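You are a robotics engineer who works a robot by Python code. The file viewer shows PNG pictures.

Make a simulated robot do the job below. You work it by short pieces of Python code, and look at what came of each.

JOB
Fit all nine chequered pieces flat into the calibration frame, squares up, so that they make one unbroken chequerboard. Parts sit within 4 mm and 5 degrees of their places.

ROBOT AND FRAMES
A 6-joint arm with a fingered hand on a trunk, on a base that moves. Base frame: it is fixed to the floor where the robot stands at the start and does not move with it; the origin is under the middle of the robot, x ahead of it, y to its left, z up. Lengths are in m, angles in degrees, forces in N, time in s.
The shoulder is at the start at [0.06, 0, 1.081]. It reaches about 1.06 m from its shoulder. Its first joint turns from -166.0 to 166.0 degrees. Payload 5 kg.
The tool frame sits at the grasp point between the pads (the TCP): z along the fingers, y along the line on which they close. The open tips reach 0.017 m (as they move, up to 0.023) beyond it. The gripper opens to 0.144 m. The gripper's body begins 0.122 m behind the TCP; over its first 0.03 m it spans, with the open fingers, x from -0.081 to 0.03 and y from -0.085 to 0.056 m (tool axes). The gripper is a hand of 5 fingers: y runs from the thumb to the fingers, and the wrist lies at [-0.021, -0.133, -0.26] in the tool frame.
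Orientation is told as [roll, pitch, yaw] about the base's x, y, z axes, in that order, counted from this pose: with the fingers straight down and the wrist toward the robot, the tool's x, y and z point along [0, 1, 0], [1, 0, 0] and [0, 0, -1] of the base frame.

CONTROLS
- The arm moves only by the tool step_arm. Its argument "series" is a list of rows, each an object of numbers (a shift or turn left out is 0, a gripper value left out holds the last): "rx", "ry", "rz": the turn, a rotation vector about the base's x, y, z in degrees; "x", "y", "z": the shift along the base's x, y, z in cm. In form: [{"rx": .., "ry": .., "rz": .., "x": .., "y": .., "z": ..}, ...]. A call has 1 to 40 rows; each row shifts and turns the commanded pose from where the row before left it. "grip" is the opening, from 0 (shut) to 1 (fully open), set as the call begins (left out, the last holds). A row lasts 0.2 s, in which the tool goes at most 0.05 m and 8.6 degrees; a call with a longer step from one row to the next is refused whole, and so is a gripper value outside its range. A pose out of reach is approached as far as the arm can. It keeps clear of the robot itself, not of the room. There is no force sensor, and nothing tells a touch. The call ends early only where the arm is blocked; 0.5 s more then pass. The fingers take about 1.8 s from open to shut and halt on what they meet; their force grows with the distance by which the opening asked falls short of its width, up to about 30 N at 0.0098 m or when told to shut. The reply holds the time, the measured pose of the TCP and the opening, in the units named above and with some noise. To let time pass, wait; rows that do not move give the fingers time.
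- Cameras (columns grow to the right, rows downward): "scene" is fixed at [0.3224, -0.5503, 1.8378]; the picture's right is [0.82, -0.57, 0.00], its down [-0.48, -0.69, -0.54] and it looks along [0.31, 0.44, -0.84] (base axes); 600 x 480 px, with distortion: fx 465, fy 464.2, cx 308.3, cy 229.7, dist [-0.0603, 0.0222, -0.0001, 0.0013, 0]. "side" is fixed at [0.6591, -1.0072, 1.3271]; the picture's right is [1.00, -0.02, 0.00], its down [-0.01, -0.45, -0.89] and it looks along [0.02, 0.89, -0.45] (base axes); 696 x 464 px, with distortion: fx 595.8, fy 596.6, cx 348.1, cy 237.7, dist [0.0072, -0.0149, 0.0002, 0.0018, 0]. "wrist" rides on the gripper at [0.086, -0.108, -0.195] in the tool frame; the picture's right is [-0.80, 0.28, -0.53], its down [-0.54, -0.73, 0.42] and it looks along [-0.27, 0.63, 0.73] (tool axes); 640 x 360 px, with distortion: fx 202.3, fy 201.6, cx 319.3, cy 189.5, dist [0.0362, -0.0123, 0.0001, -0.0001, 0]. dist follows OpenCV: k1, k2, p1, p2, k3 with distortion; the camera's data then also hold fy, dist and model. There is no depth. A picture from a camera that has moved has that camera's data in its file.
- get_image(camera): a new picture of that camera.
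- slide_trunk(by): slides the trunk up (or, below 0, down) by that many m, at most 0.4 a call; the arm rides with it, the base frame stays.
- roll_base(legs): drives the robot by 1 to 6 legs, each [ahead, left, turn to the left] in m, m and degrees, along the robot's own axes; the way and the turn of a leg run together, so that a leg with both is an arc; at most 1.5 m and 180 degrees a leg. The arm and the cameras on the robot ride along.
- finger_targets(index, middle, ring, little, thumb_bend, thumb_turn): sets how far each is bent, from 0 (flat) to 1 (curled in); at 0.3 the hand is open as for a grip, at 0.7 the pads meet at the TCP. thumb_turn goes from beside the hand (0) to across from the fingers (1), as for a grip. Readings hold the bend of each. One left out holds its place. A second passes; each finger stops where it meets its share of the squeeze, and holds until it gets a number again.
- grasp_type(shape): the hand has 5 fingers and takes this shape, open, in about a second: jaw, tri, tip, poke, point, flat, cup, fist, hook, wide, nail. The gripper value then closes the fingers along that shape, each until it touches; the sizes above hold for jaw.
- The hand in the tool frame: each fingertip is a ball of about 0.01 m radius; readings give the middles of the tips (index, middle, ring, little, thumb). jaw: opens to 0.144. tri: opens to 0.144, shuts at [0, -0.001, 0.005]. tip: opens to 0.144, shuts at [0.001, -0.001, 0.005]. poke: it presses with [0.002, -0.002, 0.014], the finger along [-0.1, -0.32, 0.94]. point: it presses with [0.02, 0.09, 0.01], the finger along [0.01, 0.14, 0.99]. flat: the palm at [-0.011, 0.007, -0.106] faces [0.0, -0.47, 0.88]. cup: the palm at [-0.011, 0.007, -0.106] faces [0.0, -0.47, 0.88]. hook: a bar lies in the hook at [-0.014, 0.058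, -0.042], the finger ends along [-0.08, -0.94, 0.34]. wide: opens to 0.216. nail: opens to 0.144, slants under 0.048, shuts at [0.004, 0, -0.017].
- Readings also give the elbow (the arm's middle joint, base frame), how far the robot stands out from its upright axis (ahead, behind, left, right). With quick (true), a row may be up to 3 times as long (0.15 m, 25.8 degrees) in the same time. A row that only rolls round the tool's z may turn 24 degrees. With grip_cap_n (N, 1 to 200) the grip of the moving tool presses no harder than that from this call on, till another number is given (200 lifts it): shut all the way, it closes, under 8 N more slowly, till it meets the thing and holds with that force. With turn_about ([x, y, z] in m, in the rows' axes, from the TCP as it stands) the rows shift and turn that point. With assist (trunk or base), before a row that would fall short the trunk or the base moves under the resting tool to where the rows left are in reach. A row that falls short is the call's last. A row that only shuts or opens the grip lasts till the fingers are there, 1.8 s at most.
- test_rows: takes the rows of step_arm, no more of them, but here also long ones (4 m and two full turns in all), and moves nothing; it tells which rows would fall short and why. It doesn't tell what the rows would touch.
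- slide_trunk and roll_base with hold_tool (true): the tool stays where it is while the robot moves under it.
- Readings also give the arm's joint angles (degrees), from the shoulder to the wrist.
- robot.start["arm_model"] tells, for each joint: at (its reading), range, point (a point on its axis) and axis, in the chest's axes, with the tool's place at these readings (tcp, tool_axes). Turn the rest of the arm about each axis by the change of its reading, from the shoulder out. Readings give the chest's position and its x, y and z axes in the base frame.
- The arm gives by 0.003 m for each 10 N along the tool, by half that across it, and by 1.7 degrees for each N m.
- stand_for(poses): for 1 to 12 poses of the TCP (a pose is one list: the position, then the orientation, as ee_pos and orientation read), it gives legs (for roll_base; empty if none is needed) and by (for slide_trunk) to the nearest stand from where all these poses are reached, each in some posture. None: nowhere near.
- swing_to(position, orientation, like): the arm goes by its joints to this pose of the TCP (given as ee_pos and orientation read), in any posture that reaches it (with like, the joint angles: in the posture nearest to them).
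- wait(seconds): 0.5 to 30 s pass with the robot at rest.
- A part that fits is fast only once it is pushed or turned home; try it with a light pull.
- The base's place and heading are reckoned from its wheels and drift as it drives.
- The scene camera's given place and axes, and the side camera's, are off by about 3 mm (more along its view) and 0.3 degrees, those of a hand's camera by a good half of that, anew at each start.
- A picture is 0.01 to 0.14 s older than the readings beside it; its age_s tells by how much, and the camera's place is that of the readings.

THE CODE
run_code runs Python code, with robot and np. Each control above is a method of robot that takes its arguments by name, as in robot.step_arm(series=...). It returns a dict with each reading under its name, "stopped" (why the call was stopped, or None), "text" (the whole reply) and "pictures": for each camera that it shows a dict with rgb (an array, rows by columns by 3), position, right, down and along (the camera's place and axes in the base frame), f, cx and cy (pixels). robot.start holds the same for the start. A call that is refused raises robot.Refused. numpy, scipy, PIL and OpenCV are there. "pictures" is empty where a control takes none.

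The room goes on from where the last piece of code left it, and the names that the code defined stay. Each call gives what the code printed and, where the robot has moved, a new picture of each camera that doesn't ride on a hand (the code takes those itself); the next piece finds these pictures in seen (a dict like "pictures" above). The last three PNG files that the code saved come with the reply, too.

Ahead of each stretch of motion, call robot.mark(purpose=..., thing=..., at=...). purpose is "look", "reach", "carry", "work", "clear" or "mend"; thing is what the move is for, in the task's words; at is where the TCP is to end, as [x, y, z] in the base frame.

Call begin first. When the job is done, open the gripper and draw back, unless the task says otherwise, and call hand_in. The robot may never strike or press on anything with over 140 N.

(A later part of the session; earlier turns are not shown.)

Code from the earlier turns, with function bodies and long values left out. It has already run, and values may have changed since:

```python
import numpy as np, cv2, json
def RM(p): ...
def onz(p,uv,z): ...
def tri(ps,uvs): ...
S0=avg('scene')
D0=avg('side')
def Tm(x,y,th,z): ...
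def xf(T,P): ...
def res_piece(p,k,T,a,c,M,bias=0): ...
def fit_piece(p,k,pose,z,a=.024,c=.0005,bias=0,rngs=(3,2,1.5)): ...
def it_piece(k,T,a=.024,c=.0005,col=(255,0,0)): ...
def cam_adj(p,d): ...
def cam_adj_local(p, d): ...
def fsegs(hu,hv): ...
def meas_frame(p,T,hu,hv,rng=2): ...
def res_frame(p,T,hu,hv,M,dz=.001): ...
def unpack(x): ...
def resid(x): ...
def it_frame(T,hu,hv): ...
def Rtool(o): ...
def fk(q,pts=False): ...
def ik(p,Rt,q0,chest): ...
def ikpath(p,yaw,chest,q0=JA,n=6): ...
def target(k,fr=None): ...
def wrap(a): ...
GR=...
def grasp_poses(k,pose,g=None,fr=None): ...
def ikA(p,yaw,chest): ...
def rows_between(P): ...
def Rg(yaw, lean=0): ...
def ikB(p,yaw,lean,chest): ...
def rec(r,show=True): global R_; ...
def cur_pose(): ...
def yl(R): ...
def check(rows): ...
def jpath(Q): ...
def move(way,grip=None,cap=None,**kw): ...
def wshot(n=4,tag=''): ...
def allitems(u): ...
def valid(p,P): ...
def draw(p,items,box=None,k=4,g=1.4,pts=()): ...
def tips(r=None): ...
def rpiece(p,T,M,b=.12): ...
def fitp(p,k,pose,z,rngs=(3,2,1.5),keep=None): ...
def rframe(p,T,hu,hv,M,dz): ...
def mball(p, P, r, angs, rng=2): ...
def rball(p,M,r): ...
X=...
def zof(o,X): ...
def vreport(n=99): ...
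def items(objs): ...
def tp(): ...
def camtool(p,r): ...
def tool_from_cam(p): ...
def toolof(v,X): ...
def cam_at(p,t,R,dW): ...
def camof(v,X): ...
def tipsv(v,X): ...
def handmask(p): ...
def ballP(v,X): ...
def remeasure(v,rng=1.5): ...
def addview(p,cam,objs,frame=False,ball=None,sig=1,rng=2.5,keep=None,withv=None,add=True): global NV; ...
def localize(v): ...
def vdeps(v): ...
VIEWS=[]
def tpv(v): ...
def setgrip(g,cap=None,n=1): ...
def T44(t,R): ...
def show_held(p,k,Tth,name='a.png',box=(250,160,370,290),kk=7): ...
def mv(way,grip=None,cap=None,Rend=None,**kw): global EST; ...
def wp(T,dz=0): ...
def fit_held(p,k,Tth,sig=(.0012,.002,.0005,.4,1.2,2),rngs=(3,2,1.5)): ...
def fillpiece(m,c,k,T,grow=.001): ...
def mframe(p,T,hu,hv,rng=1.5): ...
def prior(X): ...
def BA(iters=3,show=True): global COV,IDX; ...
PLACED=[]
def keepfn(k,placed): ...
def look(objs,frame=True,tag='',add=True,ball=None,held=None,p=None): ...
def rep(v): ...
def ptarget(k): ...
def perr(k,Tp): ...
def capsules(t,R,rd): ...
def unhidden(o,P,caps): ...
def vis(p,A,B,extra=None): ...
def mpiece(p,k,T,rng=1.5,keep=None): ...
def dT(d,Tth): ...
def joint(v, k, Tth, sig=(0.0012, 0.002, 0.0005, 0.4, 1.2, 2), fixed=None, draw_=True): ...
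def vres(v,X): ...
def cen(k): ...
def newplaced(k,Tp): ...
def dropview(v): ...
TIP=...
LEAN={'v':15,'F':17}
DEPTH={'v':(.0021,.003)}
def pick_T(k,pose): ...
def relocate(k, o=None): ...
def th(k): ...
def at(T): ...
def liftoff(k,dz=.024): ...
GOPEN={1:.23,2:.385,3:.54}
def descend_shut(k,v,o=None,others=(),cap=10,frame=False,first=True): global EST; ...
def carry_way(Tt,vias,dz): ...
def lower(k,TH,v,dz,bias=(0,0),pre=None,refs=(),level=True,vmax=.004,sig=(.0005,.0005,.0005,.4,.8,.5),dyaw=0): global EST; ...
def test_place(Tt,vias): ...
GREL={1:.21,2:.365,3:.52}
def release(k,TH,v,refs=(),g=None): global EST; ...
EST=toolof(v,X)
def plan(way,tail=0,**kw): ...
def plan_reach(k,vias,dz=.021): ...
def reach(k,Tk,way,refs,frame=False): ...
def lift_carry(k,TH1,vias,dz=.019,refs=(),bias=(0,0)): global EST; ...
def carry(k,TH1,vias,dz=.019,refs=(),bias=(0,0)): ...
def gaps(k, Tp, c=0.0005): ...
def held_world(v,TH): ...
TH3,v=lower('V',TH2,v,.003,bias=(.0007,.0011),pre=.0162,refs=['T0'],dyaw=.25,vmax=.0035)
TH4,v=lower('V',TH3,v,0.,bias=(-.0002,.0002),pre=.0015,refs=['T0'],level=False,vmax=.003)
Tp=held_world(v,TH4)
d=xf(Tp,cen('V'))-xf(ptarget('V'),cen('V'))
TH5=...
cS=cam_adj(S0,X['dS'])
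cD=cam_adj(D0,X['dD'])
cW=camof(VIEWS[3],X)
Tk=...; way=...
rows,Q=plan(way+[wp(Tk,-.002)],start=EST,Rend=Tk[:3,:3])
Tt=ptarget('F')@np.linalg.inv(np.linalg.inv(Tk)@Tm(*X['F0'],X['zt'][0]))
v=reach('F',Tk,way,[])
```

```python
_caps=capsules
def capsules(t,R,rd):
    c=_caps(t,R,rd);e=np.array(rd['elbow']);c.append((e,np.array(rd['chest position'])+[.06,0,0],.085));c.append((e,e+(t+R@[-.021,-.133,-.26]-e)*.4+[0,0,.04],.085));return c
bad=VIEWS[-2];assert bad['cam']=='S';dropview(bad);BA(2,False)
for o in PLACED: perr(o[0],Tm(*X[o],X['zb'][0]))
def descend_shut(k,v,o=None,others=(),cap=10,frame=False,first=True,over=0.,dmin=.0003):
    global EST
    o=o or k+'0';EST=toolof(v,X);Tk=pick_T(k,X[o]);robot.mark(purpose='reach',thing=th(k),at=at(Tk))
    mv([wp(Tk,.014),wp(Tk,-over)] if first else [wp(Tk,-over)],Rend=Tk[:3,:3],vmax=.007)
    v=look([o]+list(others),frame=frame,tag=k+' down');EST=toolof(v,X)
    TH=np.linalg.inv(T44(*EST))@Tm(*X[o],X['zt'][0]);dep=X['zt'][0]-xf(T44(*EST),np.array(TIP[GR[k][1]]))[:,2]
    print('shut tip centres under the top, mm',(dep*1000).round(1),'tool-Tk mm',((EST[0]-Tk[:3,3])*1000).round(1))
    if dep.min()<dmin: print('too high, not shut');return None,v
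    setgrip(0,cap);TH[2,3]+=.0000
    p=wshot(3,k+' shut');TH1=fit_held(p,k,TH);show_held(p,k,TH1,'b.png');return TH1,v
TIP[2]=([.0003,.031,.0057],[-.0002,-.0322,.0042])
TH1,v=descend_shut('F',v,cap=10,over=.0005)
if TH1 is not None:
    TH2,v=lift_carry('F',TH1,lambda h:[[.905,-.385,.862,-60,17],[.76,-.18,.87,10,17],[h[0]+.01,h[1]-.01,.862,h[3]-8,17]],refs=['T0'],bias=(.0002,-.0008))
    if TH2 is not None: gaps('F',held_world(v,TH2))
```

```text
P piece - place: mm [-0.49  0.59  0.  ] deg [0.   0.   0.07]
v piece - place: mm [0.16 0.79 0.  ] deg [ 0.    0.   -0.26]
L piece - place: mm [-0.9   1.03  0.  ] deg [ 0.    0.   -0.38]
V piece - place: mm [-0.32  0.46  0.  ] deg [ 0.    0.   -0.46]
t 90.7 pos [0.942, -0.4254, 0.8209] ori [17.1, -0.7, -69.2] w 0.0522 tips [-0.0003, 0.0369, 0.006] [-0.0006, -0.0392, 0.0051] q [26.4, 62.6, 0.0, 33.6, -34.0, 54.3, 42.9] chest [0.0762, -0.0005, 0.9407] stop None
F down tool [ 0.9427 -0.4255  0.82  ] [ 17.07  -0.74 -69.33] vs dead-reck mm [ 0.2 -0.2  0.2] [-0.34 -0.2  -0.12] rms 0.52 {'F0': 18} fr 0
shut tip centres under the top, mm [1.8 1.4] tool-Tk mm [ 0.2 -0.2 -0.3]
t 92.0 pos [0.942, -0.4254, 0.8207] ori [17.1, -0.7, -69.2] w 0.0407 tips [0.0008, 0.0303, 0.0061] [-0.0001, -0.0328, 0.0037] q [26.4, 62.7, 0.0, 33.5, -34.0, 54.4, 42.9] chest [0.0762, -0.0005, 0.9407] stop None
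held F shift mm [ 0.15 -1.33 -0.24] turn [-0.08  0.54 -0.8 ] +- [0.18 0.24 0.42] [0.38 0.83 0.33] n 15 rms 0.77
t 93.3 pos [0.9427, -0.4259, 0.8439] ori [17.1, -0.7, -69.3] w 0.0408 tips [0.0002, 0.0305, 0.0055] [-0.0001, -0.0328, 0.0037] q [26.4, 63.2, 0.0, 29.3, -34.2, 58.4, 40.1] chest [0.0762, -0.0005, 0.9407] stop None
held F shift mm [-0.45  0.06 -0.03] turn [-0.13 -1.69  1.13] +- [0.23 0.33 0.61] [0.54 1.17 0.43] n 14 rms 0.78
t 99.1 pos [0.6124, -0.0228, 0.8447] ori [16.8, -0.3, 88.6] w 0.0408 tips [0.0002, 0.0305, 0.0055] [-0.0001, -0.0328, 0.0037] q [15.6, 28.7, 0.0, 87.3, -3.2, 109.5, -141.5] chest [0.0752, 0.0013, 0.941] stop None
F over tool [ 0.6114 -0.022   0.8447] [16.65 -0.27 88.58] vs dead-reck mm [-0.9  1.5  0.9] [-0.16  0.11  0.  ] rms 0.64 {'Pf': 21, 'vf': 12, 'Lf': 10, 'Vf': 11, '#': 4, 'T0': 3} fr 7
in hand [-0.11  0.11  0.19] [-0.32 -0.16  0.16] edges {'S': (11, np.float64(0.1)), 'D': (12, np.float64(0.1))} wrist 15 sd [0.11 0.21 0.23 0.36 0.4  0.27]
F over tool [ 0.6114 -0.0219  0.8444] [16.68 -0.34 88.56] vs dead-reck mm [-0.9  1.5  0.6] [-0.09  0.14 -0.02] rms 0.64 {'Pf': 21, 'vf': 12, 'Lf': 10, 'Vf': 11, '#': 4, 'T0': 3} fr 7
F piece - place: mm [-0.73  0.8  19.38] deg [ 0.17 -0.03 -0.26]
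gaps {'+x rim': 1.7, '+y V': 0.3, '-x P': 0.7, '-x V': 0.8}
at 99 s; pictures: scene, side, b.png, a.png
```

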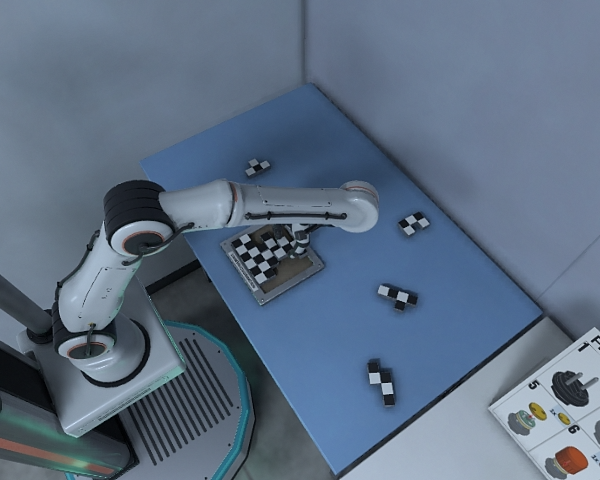

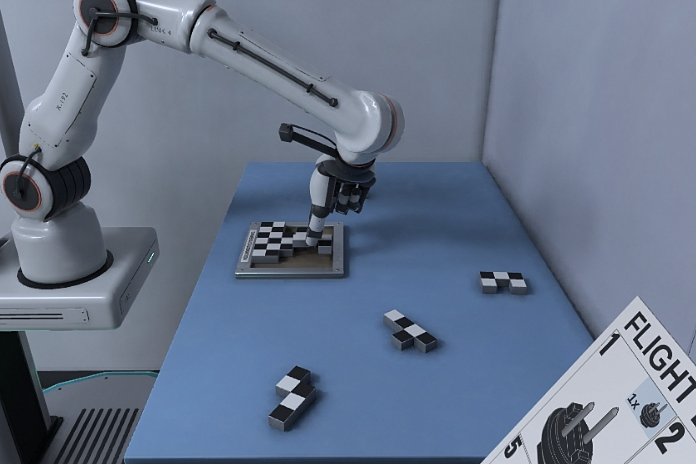

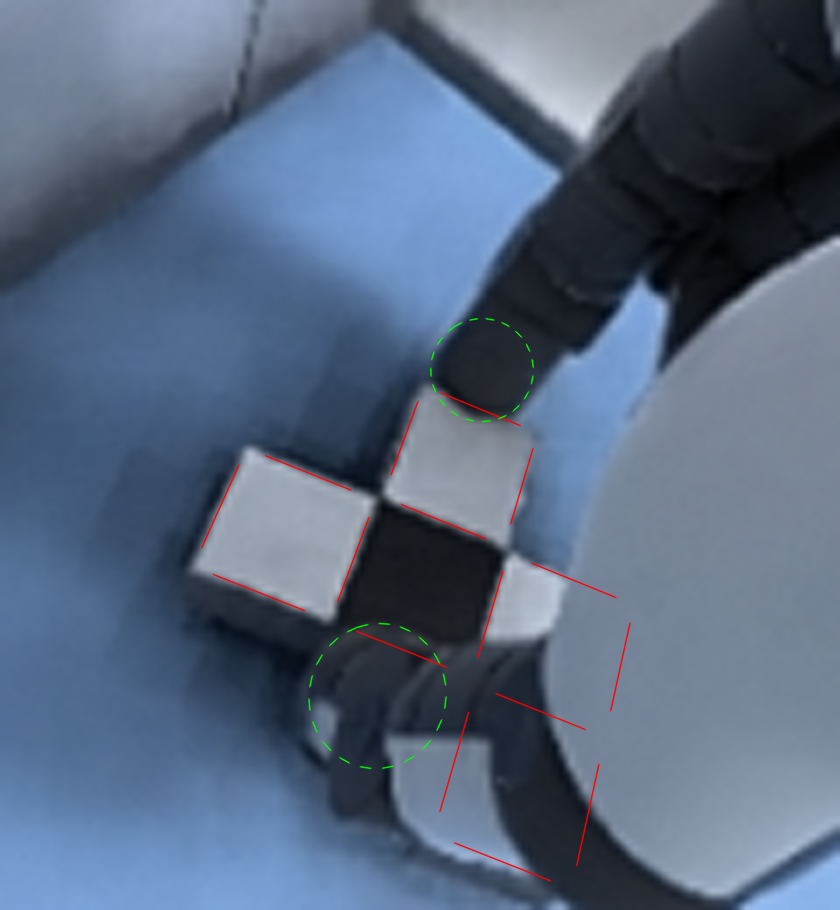

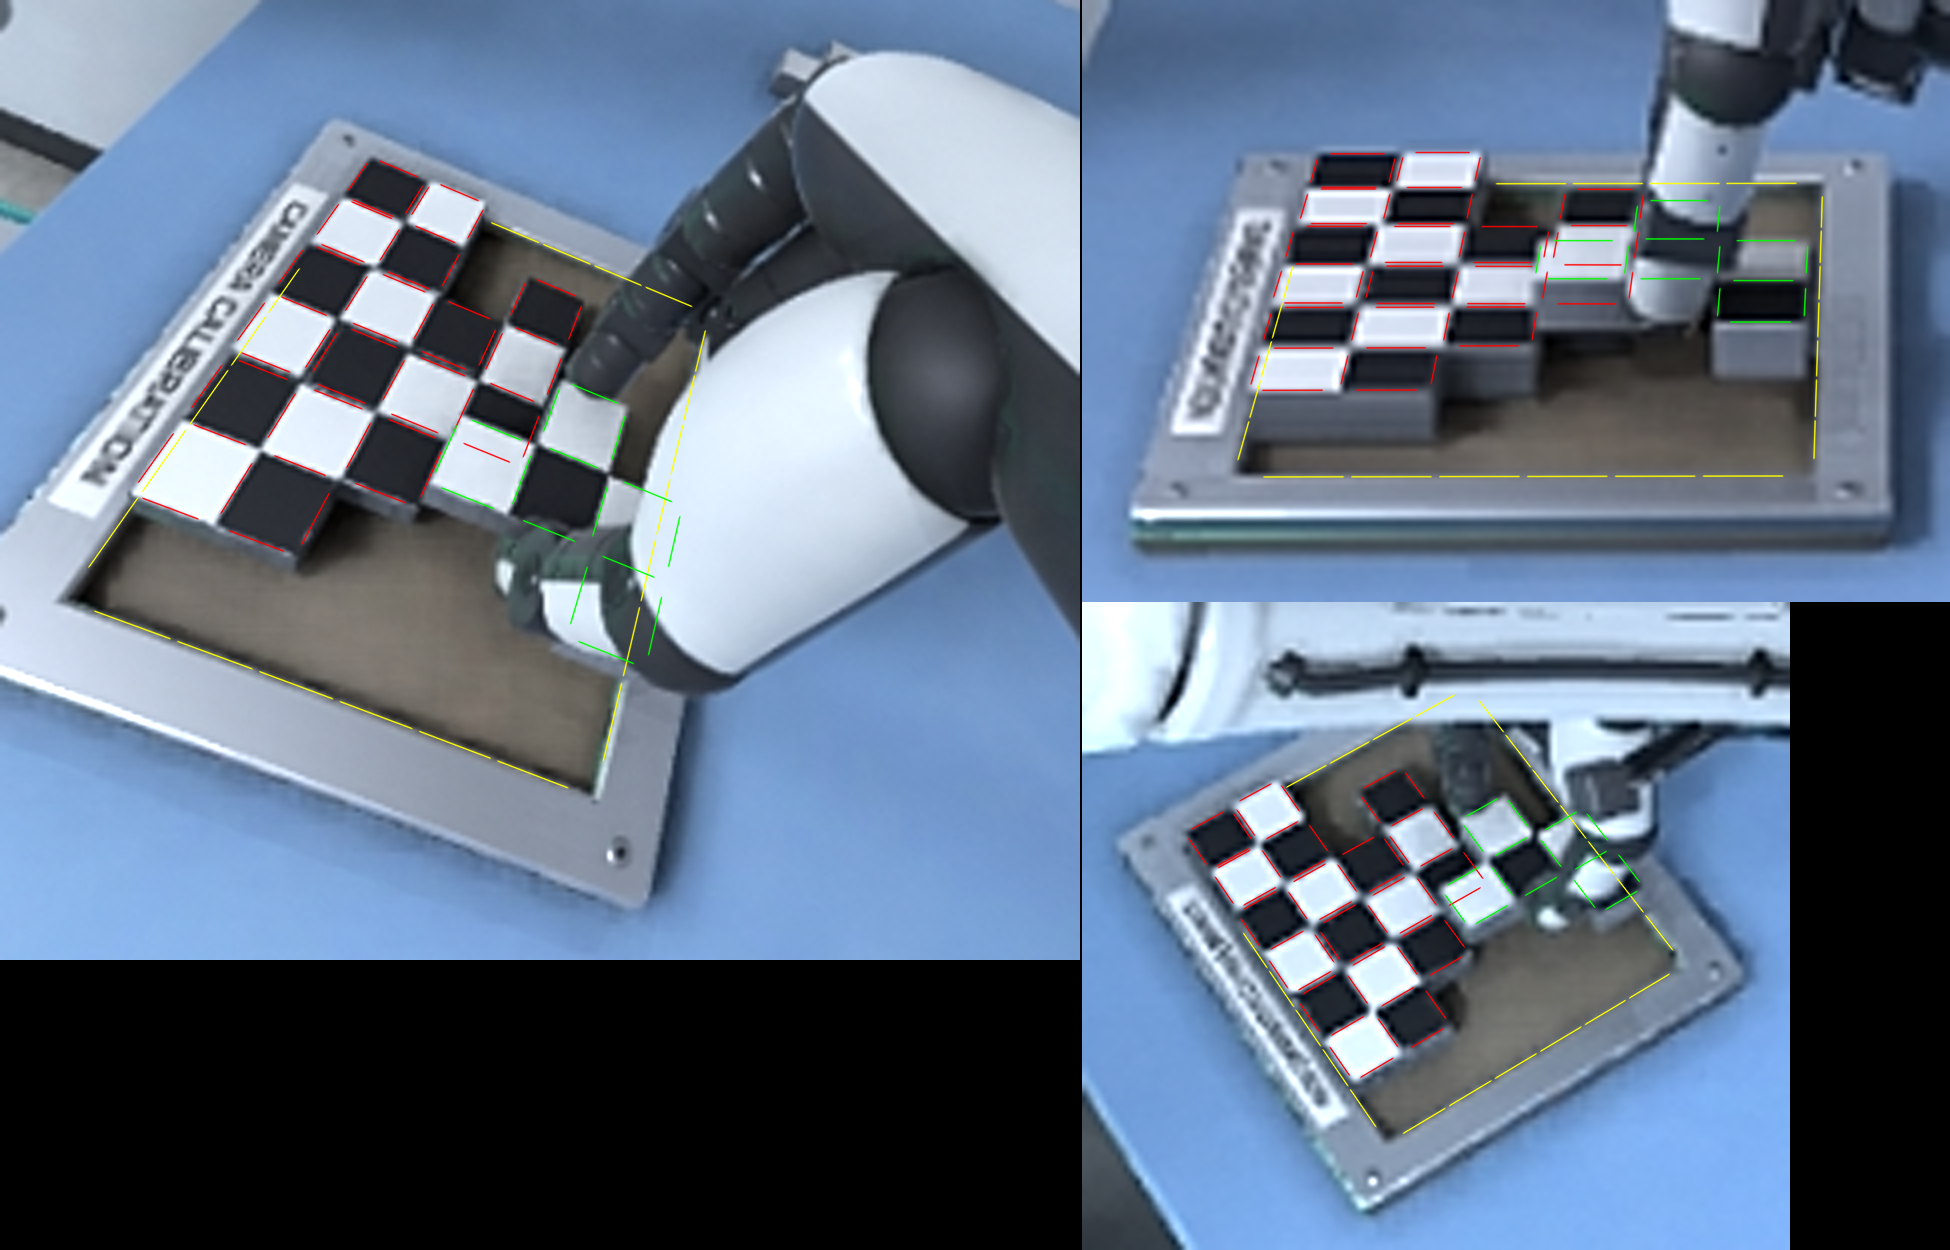

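```python
_mp=mpiece
def joint_keep(k):
    f=keepfn(k,[o for o in PLACED if o[0]!=k])
    return lambda E: f(E)|(E[:,5]>0)
def mpiece(p,k,T,rng=1.5,keep=None):
    # a piece that is almost seated: its black edges beside neighbours are not reliable
    if keep is None and HELD[0]==k and HELD[1]: keep=joint_keep(k)
    return _mp(p,k,T,rng,keep)
HELD=[None,False]
_joint=joint
def joint(v,k,Tth,**kw):
    z=xf(held_world(v,Tth),cen(k))[2]-X['zb'][0];HELD[:]=[k,z<.0035]
    try: return _joint(v,k,Tth,**kw)
    finally: HELD[:]=[None,False]
TH3,v=lower('F',TH2,v,.0022,bias=(-.0001,-.0003),pre=.0165,refs=['T0'],vmax=.0035)
gaps('F',held_world(v,TH3))
```

```text
t 100.9 pos [0.614, -0.0248, 0.828] ori [16.6, 0.1, 88.9] w 0.0408 tips [0.0002, 0.0305, 0.0055] [0.0011, -0.0336, 0.0039] q [15.6, 29.9, 0.0, 87.8, -2.5, 107.3, -141.8] chest [0.0751, 0.0012, 0.941] stop None
F low tool [ 0.6128 -0.0243  0.8283] [16.41  0.05 89.04] vs dead-reck mm [ 0.9 -1.3  1.1] [-0.28 -0.28  0.24] rms 0.63 {'Pf': 20, 'vf': 12, 'Lf': 10, 'Vf': 13, '#': 4, 'T0': 8} fr 7
in hand [0.08 0.13 0.27] [ 0.12 -0.02  0.16] edges {'S': (13, np.float64(0.09)), 'D': (16, np.float64(0.24))} wrist 15 sd [0.1  0.18 0.22 0.33 0.38 0.24]
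F low tool [ 0.6127 -0.0242  0.8279] [16.47 -0.01 89.02] vs dead-reck mm [ 0.8 -1.2  0.7] [-0.21 -0.22  0.23] rms 0.64 {'Pf': 20, 'vf': 12, 'Lf': 10, 'Vf': 13, '#': 4, 'T0': 8} fr 7
F piece - place: mm [ 0.59 -1.36  2.81] deg [-0.31 -0.24  0.09]
gaps {'+x rim': 0.3, '+y V': 2.7, '-x P': 2.2, '-x V': 2.0}
at 101 s; pictures: scene, side, a.png
```

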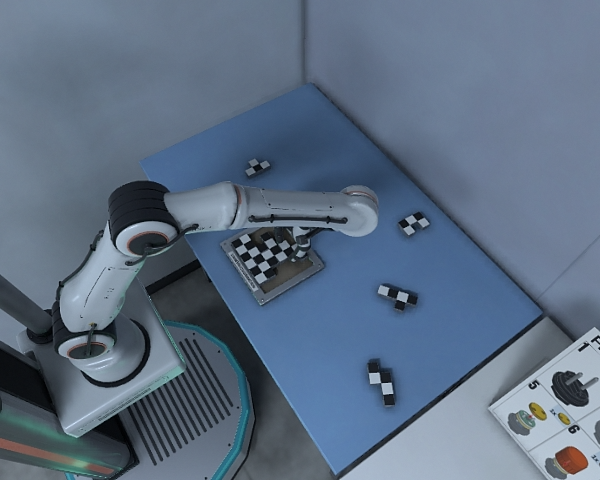

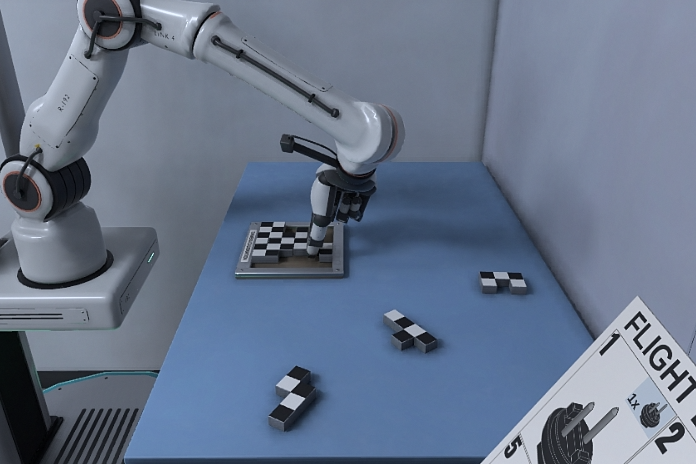

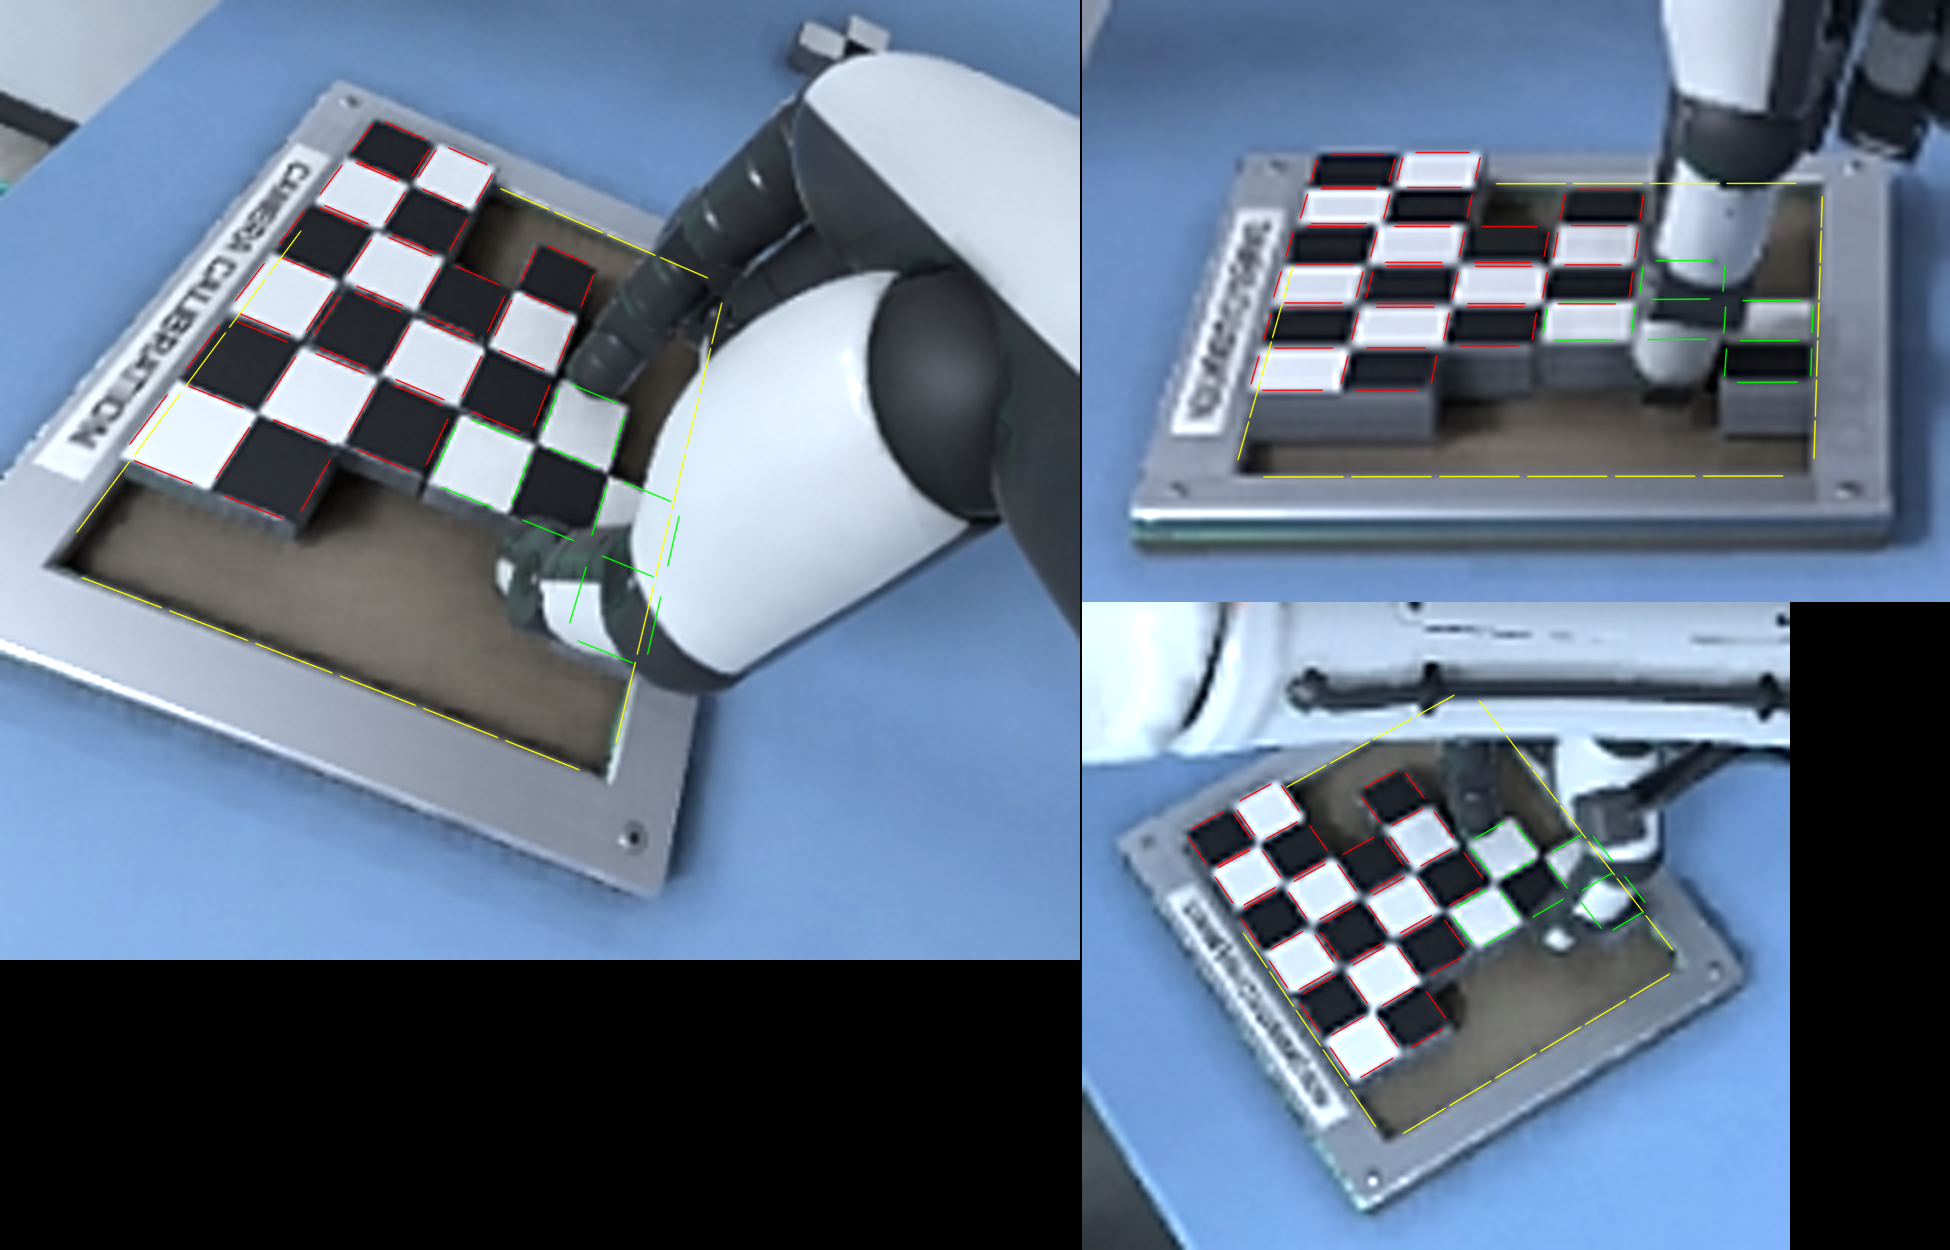

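```python
def off(k,v,TH): return xf(held_world(v,TH),cen(k))-xf(ptarget(k),cen(k))
def aim(k,v,TH,goal,gain):
    d=off(k,v,TH)[:2];return d+(np.array(goal)-d)*gain
TH4,v=lower('F',TH3,v,0.,bias=aim('F',v,TH3,(.0003,0),.9),pre=.0015,refs=['T0'],level=False,vmax=.003)
gaps('F',held_world(v,TH4));d=off('F',v,TH4)
if abs(d[2])<.0012 and np.abs(d[:2]-[.0003,0]).max()<.0006:
    TH5,v=release('F',TH4,v,refs=['T0'],g=.36);gaps('F',held_world(v,TH5))
```

```text
t 101.8 pos [0.6127, -0.0241, 0.8256] ori [16.6, 0.1, 88.9] w 0.0408 tips [0.0002, 0.0305, 0.0055] [0.0004, -0.0331, 0.0039] q [15.5, 29.9, 0.0, 88.2, -2.2, 106.8, -141.7] chest [0.0752, 0.0013, 0.941] stop None
F low tool [ 0.6124 -0.0229  0.8258] [16.37  0.08 89.07] vs dead-reck mm [-0.1  0.1  0.6] [-0.09 -0.1   0.13] rms 0.65 {'Pf': 20, 'vf': 12, 'Lf': 10, 'Vf': 13, '#': 4, 'T0': 8} fr 7
in hand [-0.13  0.05  0.06] [-0.19  0.17 -0.07] edges {'S': (13, np.float64(0.08)), 'D': (16, np.float64(0.24))} wrist 15 sd [0.1  0.17 0.19 0.3  0.33 0.23]
F low tool [ 0.6123 -0.0228  0.8254] [16.44  0.   89.06] vs dead-reck mm [-0.2  0.2  0.3] [-0.01 -0.03  0.12] rms 0.65 {'Pf': 20, 'vf': 12, 'Lf': 10, 'Vf': 13, '#': 4, 'T0': 8} fr 7
F piece - place: mm [0.32 0.1  0.13] deg [-0.12 -0.11  0.14]
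gaps {'+x rim': 0.6, '+y V': 1.2, '-x P': 1.8, '-x V': 1.6}
t 103.3 pos [0.6125, -0.0241, 0.8253] ori [16.6, 0.1, 88.9] w 0.0507 tips [-0.0002, 0.0351, 0.0058] [-0.0007, -0.0382, 0.0043] q [15.5, 29.9, 0.0, 88.2, -2.2, 106.7, -141.7] chest [0.0752, 0.0013, 0.941] stop None
F open tool [ 0.6122 -0.023   0.8255] [16.33  0.06 89.04] vs dead-reck mm [-0.1 -0.2  0.1] [-0.06 -0.11 -0.02] rms 0.64 {'Pf': 21, 'vf': 12, 'Lf': 10, 'Vf': 13, '#': 4, 'T0': 8} fr 7
in hand [-0.12 -0.1  -0.6 ] [-0.45 -0.3  -0.18] edges {'S': (11, np.float64(0.1)), 'D': (15, np.float64(0.22))} wrist 16 sd [0.12 0.21 0.23 0.47 0.42 0.28]
F open tool [ 0.6121 -0.0229  0.8252] [16.36  0.01 89.03] vs dead-reck mm [-0.2 -0.1 -0.2] [-0.01 -0.07 -0.03] rms 0.65 {'Pf': 21, 'vf': 12, 'Lf': 10, 'Vf': 13, '#': 4, 'T0': 8} fr 7
F piece - place: mm [ 0.23 -0.01  0.18] deg [ 0.53 -0.28  0.04]
gaps {'+x rim': 0.7, '+y V': 1.1, '-x P': 1.8, '-x V': 1.6}
at 103 s; pictures: scene, side, a.png
```

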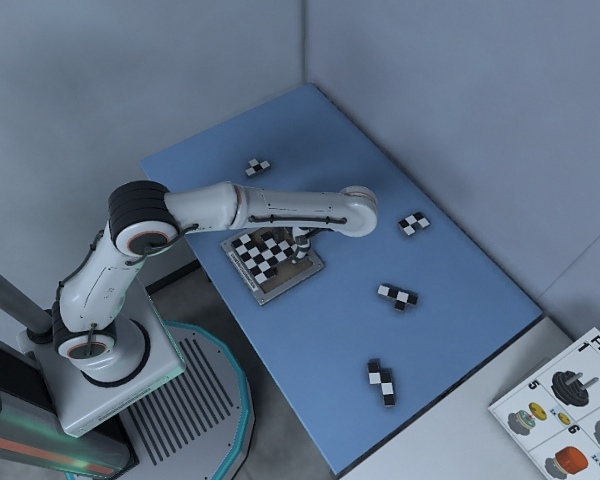

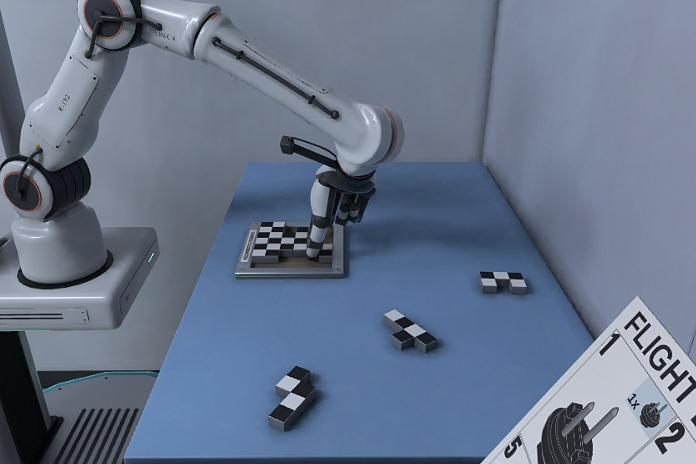

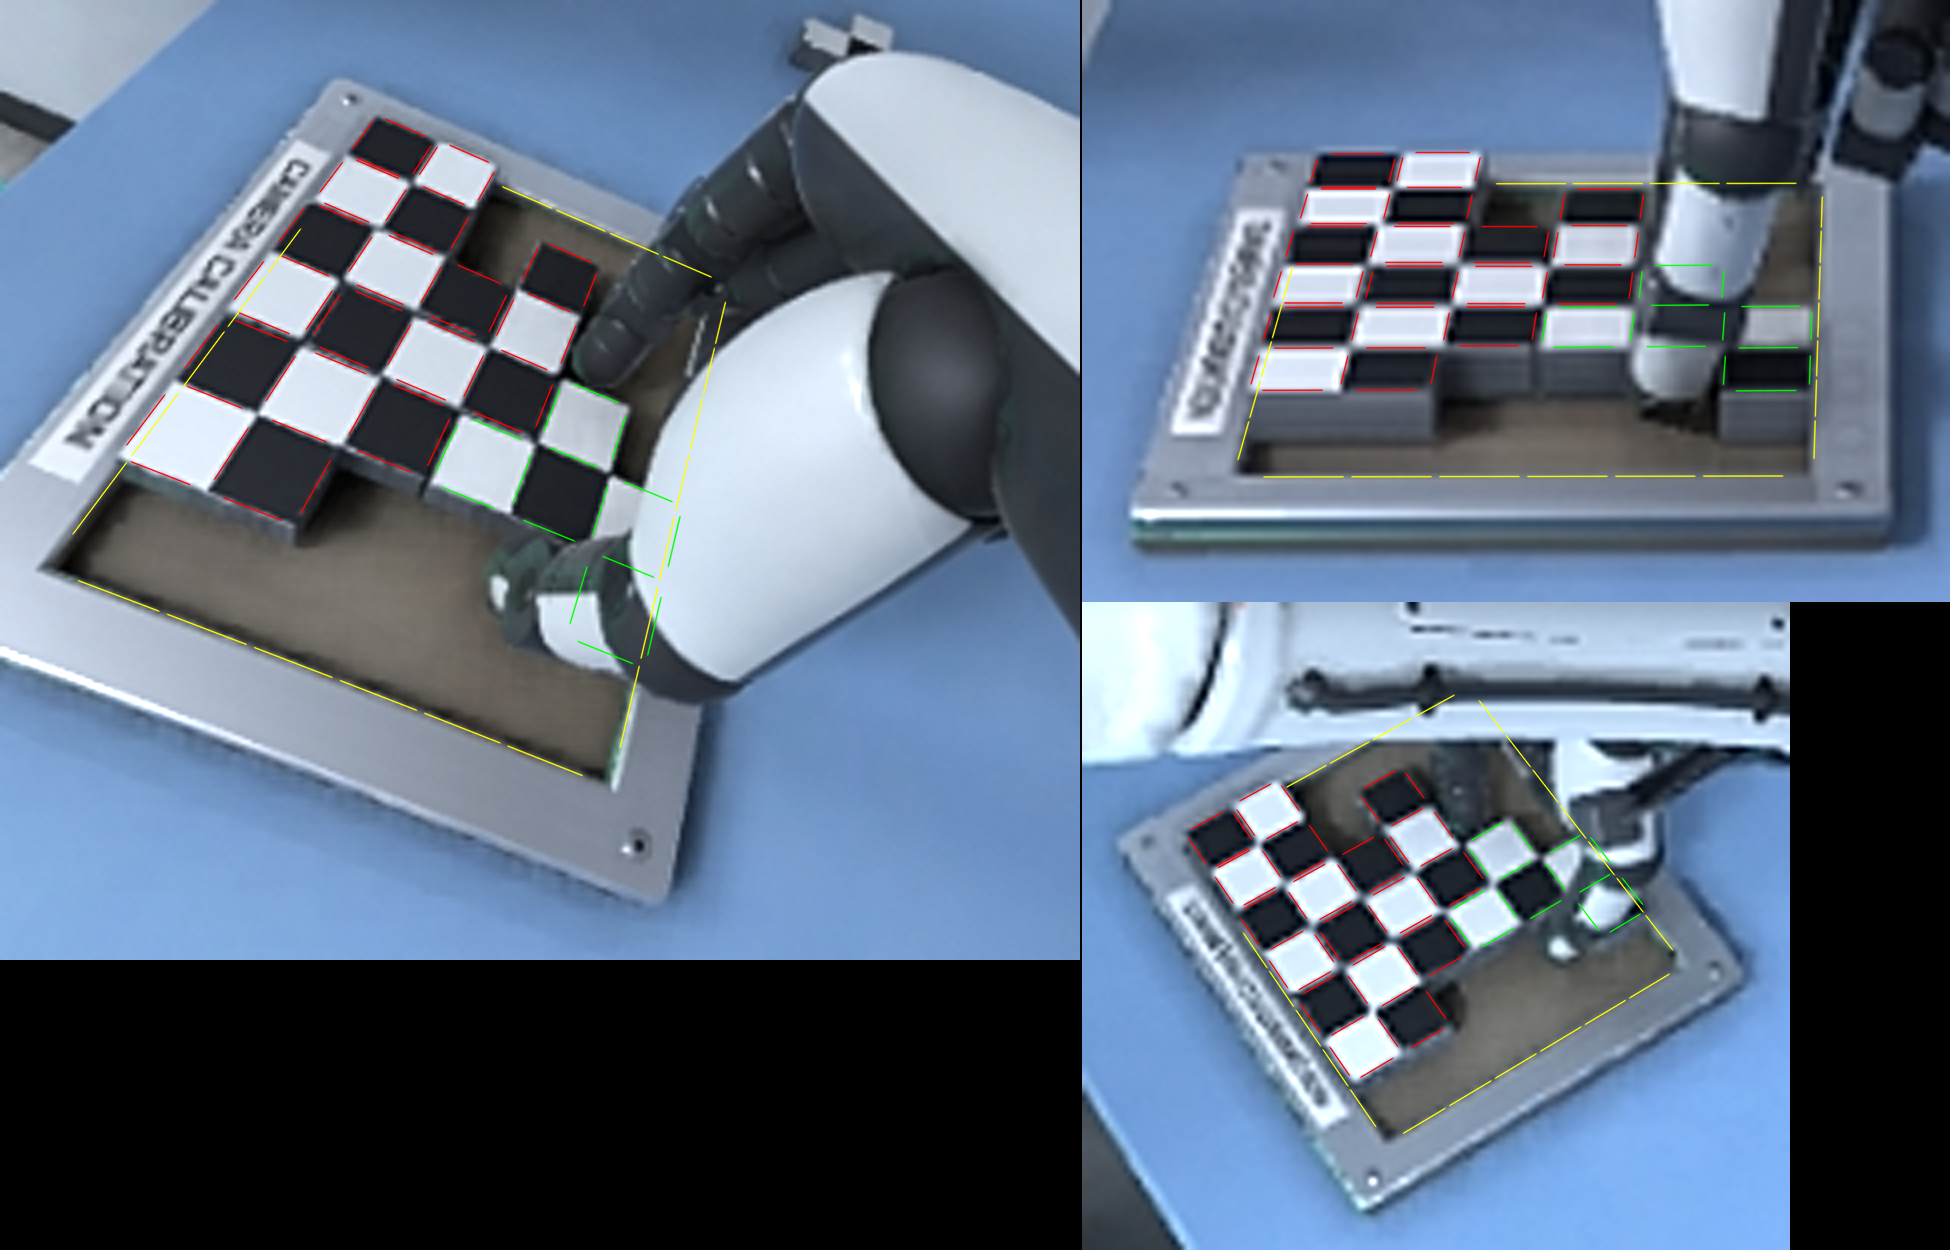

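```python
newplaced('F',T44(*EST)@TH5);PLACED.append('Ff')
liftoff('F')
GR['Y']=((.97,5),1,0);DEPTH['Y']=(.0019,.0010);GOPEN[1]=.22;GREL[1]=.2
Tk,way=plan_reach('Y',lambda e,h:[[e[0]+.02,e[1]-.04,.866,80,14],[h[0]-.012,h[1]+.025,.864,h[3]+5,1]])
Tt=ptarget('Y')@np.linalg.inv(np.linalg.inv(Tk)@Tm(*X['Y0'],X['zt'][0]));ok=test_place(Tt,[]);print(ok)
if ok[0]: v=reach('Y',Tk,way,['U0'])
```

```text
t 104.5 pos [0.613, -0.0237, 0.8482] ori [16.5, 0.0, 89.0] w 0.0507 tips [-0.0002, 0.0351, 0.0058] [-0.0007, -0.0382, 0.0043] q [15.5, 28.5, 0.0, 86.9, -3.8, 110.0, -141.8] chest [0.0752, 0.0013, 0.941] stop None
Y scene check [ 0.0232 -0.0226  0.1013] 32 0.09
[ 0.7557 -0.2721  0.8415 34.9057  0.    ] 12 (True, 'every row is in reach') jmin [  17.   28.   73.   -3.   73. -141.    0.] jmax [  35.   36.   86.   19.  110. -107.    0.] max step 5.0
(True, 'every row is in reach')
t 107.7 pos [0.7566, -0.2726, 0.8394] ori [0.3, -1.7, 34.9] w 0.0319 tips [0.0015, 0.0253, 0.0056] [0.0005, -0.0274, 0.005] q [35.6, 35.8, 0.0, 74.7, 21.5, 73.2, -108.6] chest [0.076, -0.0016, 0.9401] stop None
Y hover tool [ 0.7568 -0.2724  0.8403] [ 0.22 -1.72 34.76] vs dead-reck mm [ 1.  -0.3 -1.2] [ 0.27 -0.01 -0.14] rms 0.88 {'Y0': 12, 'U0': 32} fr 0
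Y hover tool [ 0.7567 -0.2725  0.8403] [ 0.21 -1.74 34.75] vs dead-reck mm [ 1.  -0.4 -1.2] [ 0.27 -0.03 -0.15] rms 0.83 {'Y0': 12, 'U0': 32} fr 0
zt,zb [0.8168] [0.8218] fr [  0.5758  -0.0124 -90.5473   0.8114]
P piece - place: mm [-0.5   0.63  0.  ] deg [0.   0.   0.09]
v piece - place: mm [0.22 0.72 0.  ] deg [ 0.    0.   -0.15]
L piece - place: mm [-0.9   1.08  0.  ] deg [ 0.    0.   -0.24]
V piece - place: mm [-0.19  0.06  0.  ] deg [ 0.   0.  -0.8]
F piece - place: mm [0.53 0.13 0.  ] deg [0.   0.   0.57]
at 108 s; pictures: scene, side, a.png
```

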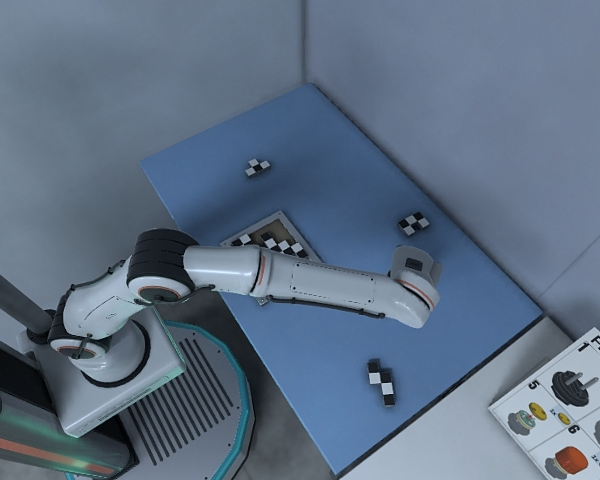

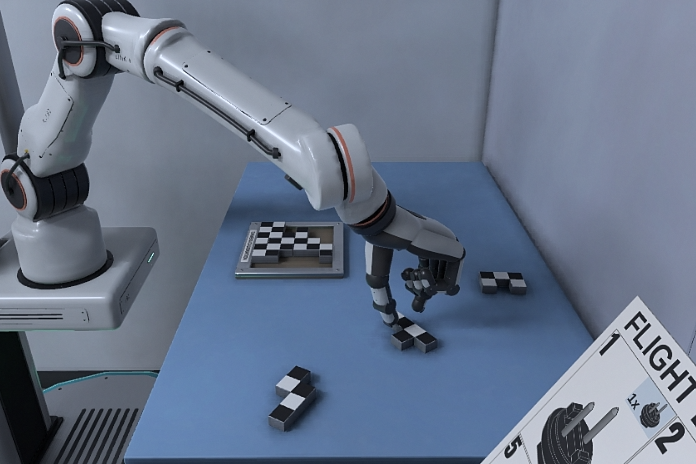

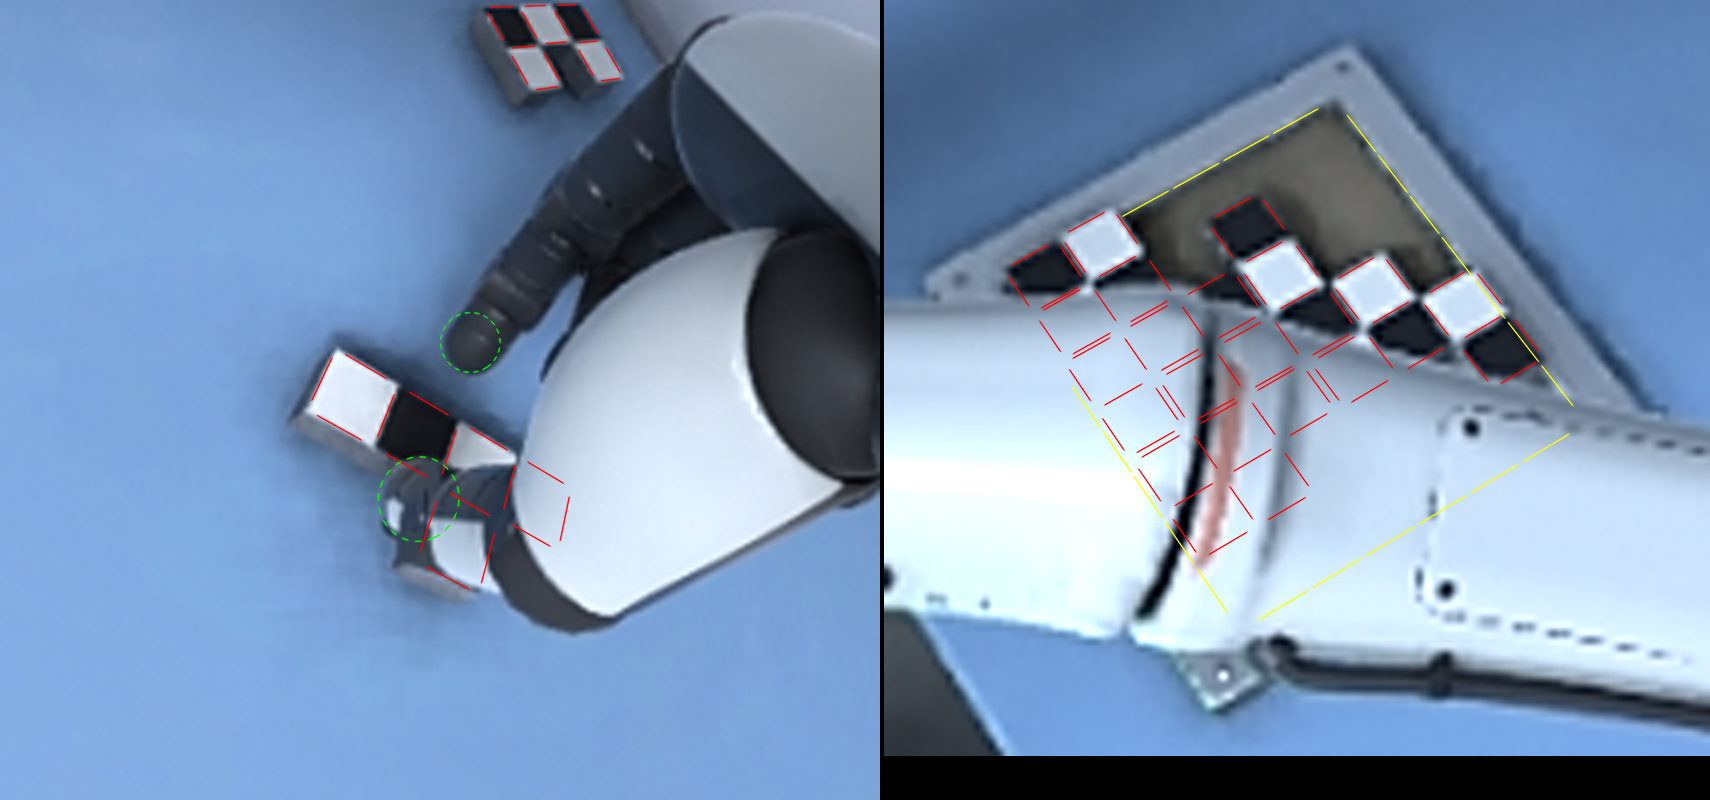

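```python
TIP[1]=([.0008,.0195,.0058],[.0003,-.021,.0045])
TH1,v=descend_shut('Y',v,others=['U0'],cap=13,over=.0005)
if TH1 is not None:
    TH2,v=lift_carry('Y',TH1,lambda h:[[.74,-.235,.864,31,0],[h[0]+.006,h[1]-.025,.863,h[3]+2,0]],refs=['T0','U0'],bias=(.0004,.0004))
    if TH2 is not None: gaps('Y',held_world(v,TH2))
```

```text
t 109.2 pos [0.7556, -0.2722, 0.8222] ori [0.2, -0.7, 34.9] w 0.0319 tips [0.0015, 0.0253, 0.0056] [0.0005, -0.0274, 0.005] q [35.2, 36.7, 0.0, 75.8, 21.9, 71.0, -108.5] chest [0.076, -0.0016, 0.9401] stop None
Y down tool [ 0.7562 -0.2721  0.821 ] [-0.   -0.74 34.71] vs dead-reck mm [0.2 0.3 1. ] [ 0.1  -0.15 -0.2 ] rms 0.53 {'Y0': 12, 'U0': 32} fr 0
shut tip centres under the top, mm [1.3 0.6] tool-Tk mm [0.2 0.3 0.5]
t 110.5 pos [0.7556, -0.2721, 0.8219] ori [0.2, -0.7, 34.9] w 0.0172 tips [0.0017, 0.0185, 0.0059] [0.0002, -0.0189, 0.0036] q [35.2, 36.7, 0.0, 75.8, 21.9, 70.9, -108.5] chest [0.076, -0.0016, 0.9401] stop None
held Y shift mm [-0.71  1.07 -0.78] turn [-0.4  -0.3   0.52] +- [0.26 0.58 0.6 ] [0.44 0.78 0.98] n 8 rms 0.99
t 111.6 pos [0.7563, -0.2721, 0.8422] ori [0.1, -0.7, 34.9] w 0.015 tips [0.0015, 0.0199, 0.0066] [0.0002, -0.0189, 0.0036] q [35.2, 35.5, 0.0, 74.4, 20.2, 73.2, -107.4] chest [0.076, -0.0016, 0.9401] stop None
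held Y shift mm [0.48 0.   0.08] turn [ 0.07  0.93 -0.08] +- [0.3  0.54 0.7 ] [0.51 0.86 0.82] n 8 rms 0.33
t 115.3 pos [0.6364, 0.0363, 0.843] ori [0.7, 0.1, 0.1] w 0.0153 tips [0.0011, 0.0193, 0.0059] [-0.0001, -0.0184, 0.004] q [-1.7, -5.6, 0.0, 128.9, -6.8, 22.8, -3.1] chest [0.0752, -0.0009, 0.9421] stop None
Y over tool [0.637  0.0367 0.8438] [0.68 0.09 0.15] vs dead-reck mm [ 0.5  0.3 -0.5] [0.39 0.44 0.37] rms 0.58 {'Pf': 7, 'vf': 10, 'Lf': 6, 'Vf': 11, '#': 2, 'T0': 26} fr 6
in hand [ 0.5   0.08 -0.33] [0.21 0.38 1.33] edges {'S': (15, np.float64(0.09)), 'D': (18, np.float64(0.21))} wrist 6 sd [0.13 0.18 0.18 0.41 0.38 0.29]
Y over tool [0.637  0.0367 0.8438] [0.66 0.09 0.14] vs dead-reck mm [ 0.5  0.3 -0.4] [0.37 0.43 0.37] rms 0.58 {'Pf': 7, 'vf': 10, 'Lf': 6, 'Vf': 11, '#': 2, 'T0': 26} fr 6
Y piece - place: mm [ 0.68  1.27 18.8 ] deg [ 0.76  0.66 -0.95]
gaps {'+x rim': -0.3, '+y rim': -0.6, '-x F': 0.3, '-x V': 1.3, '-y F': 1.8}
at 115 s; pictures: scene, side, b.png, a.png
```

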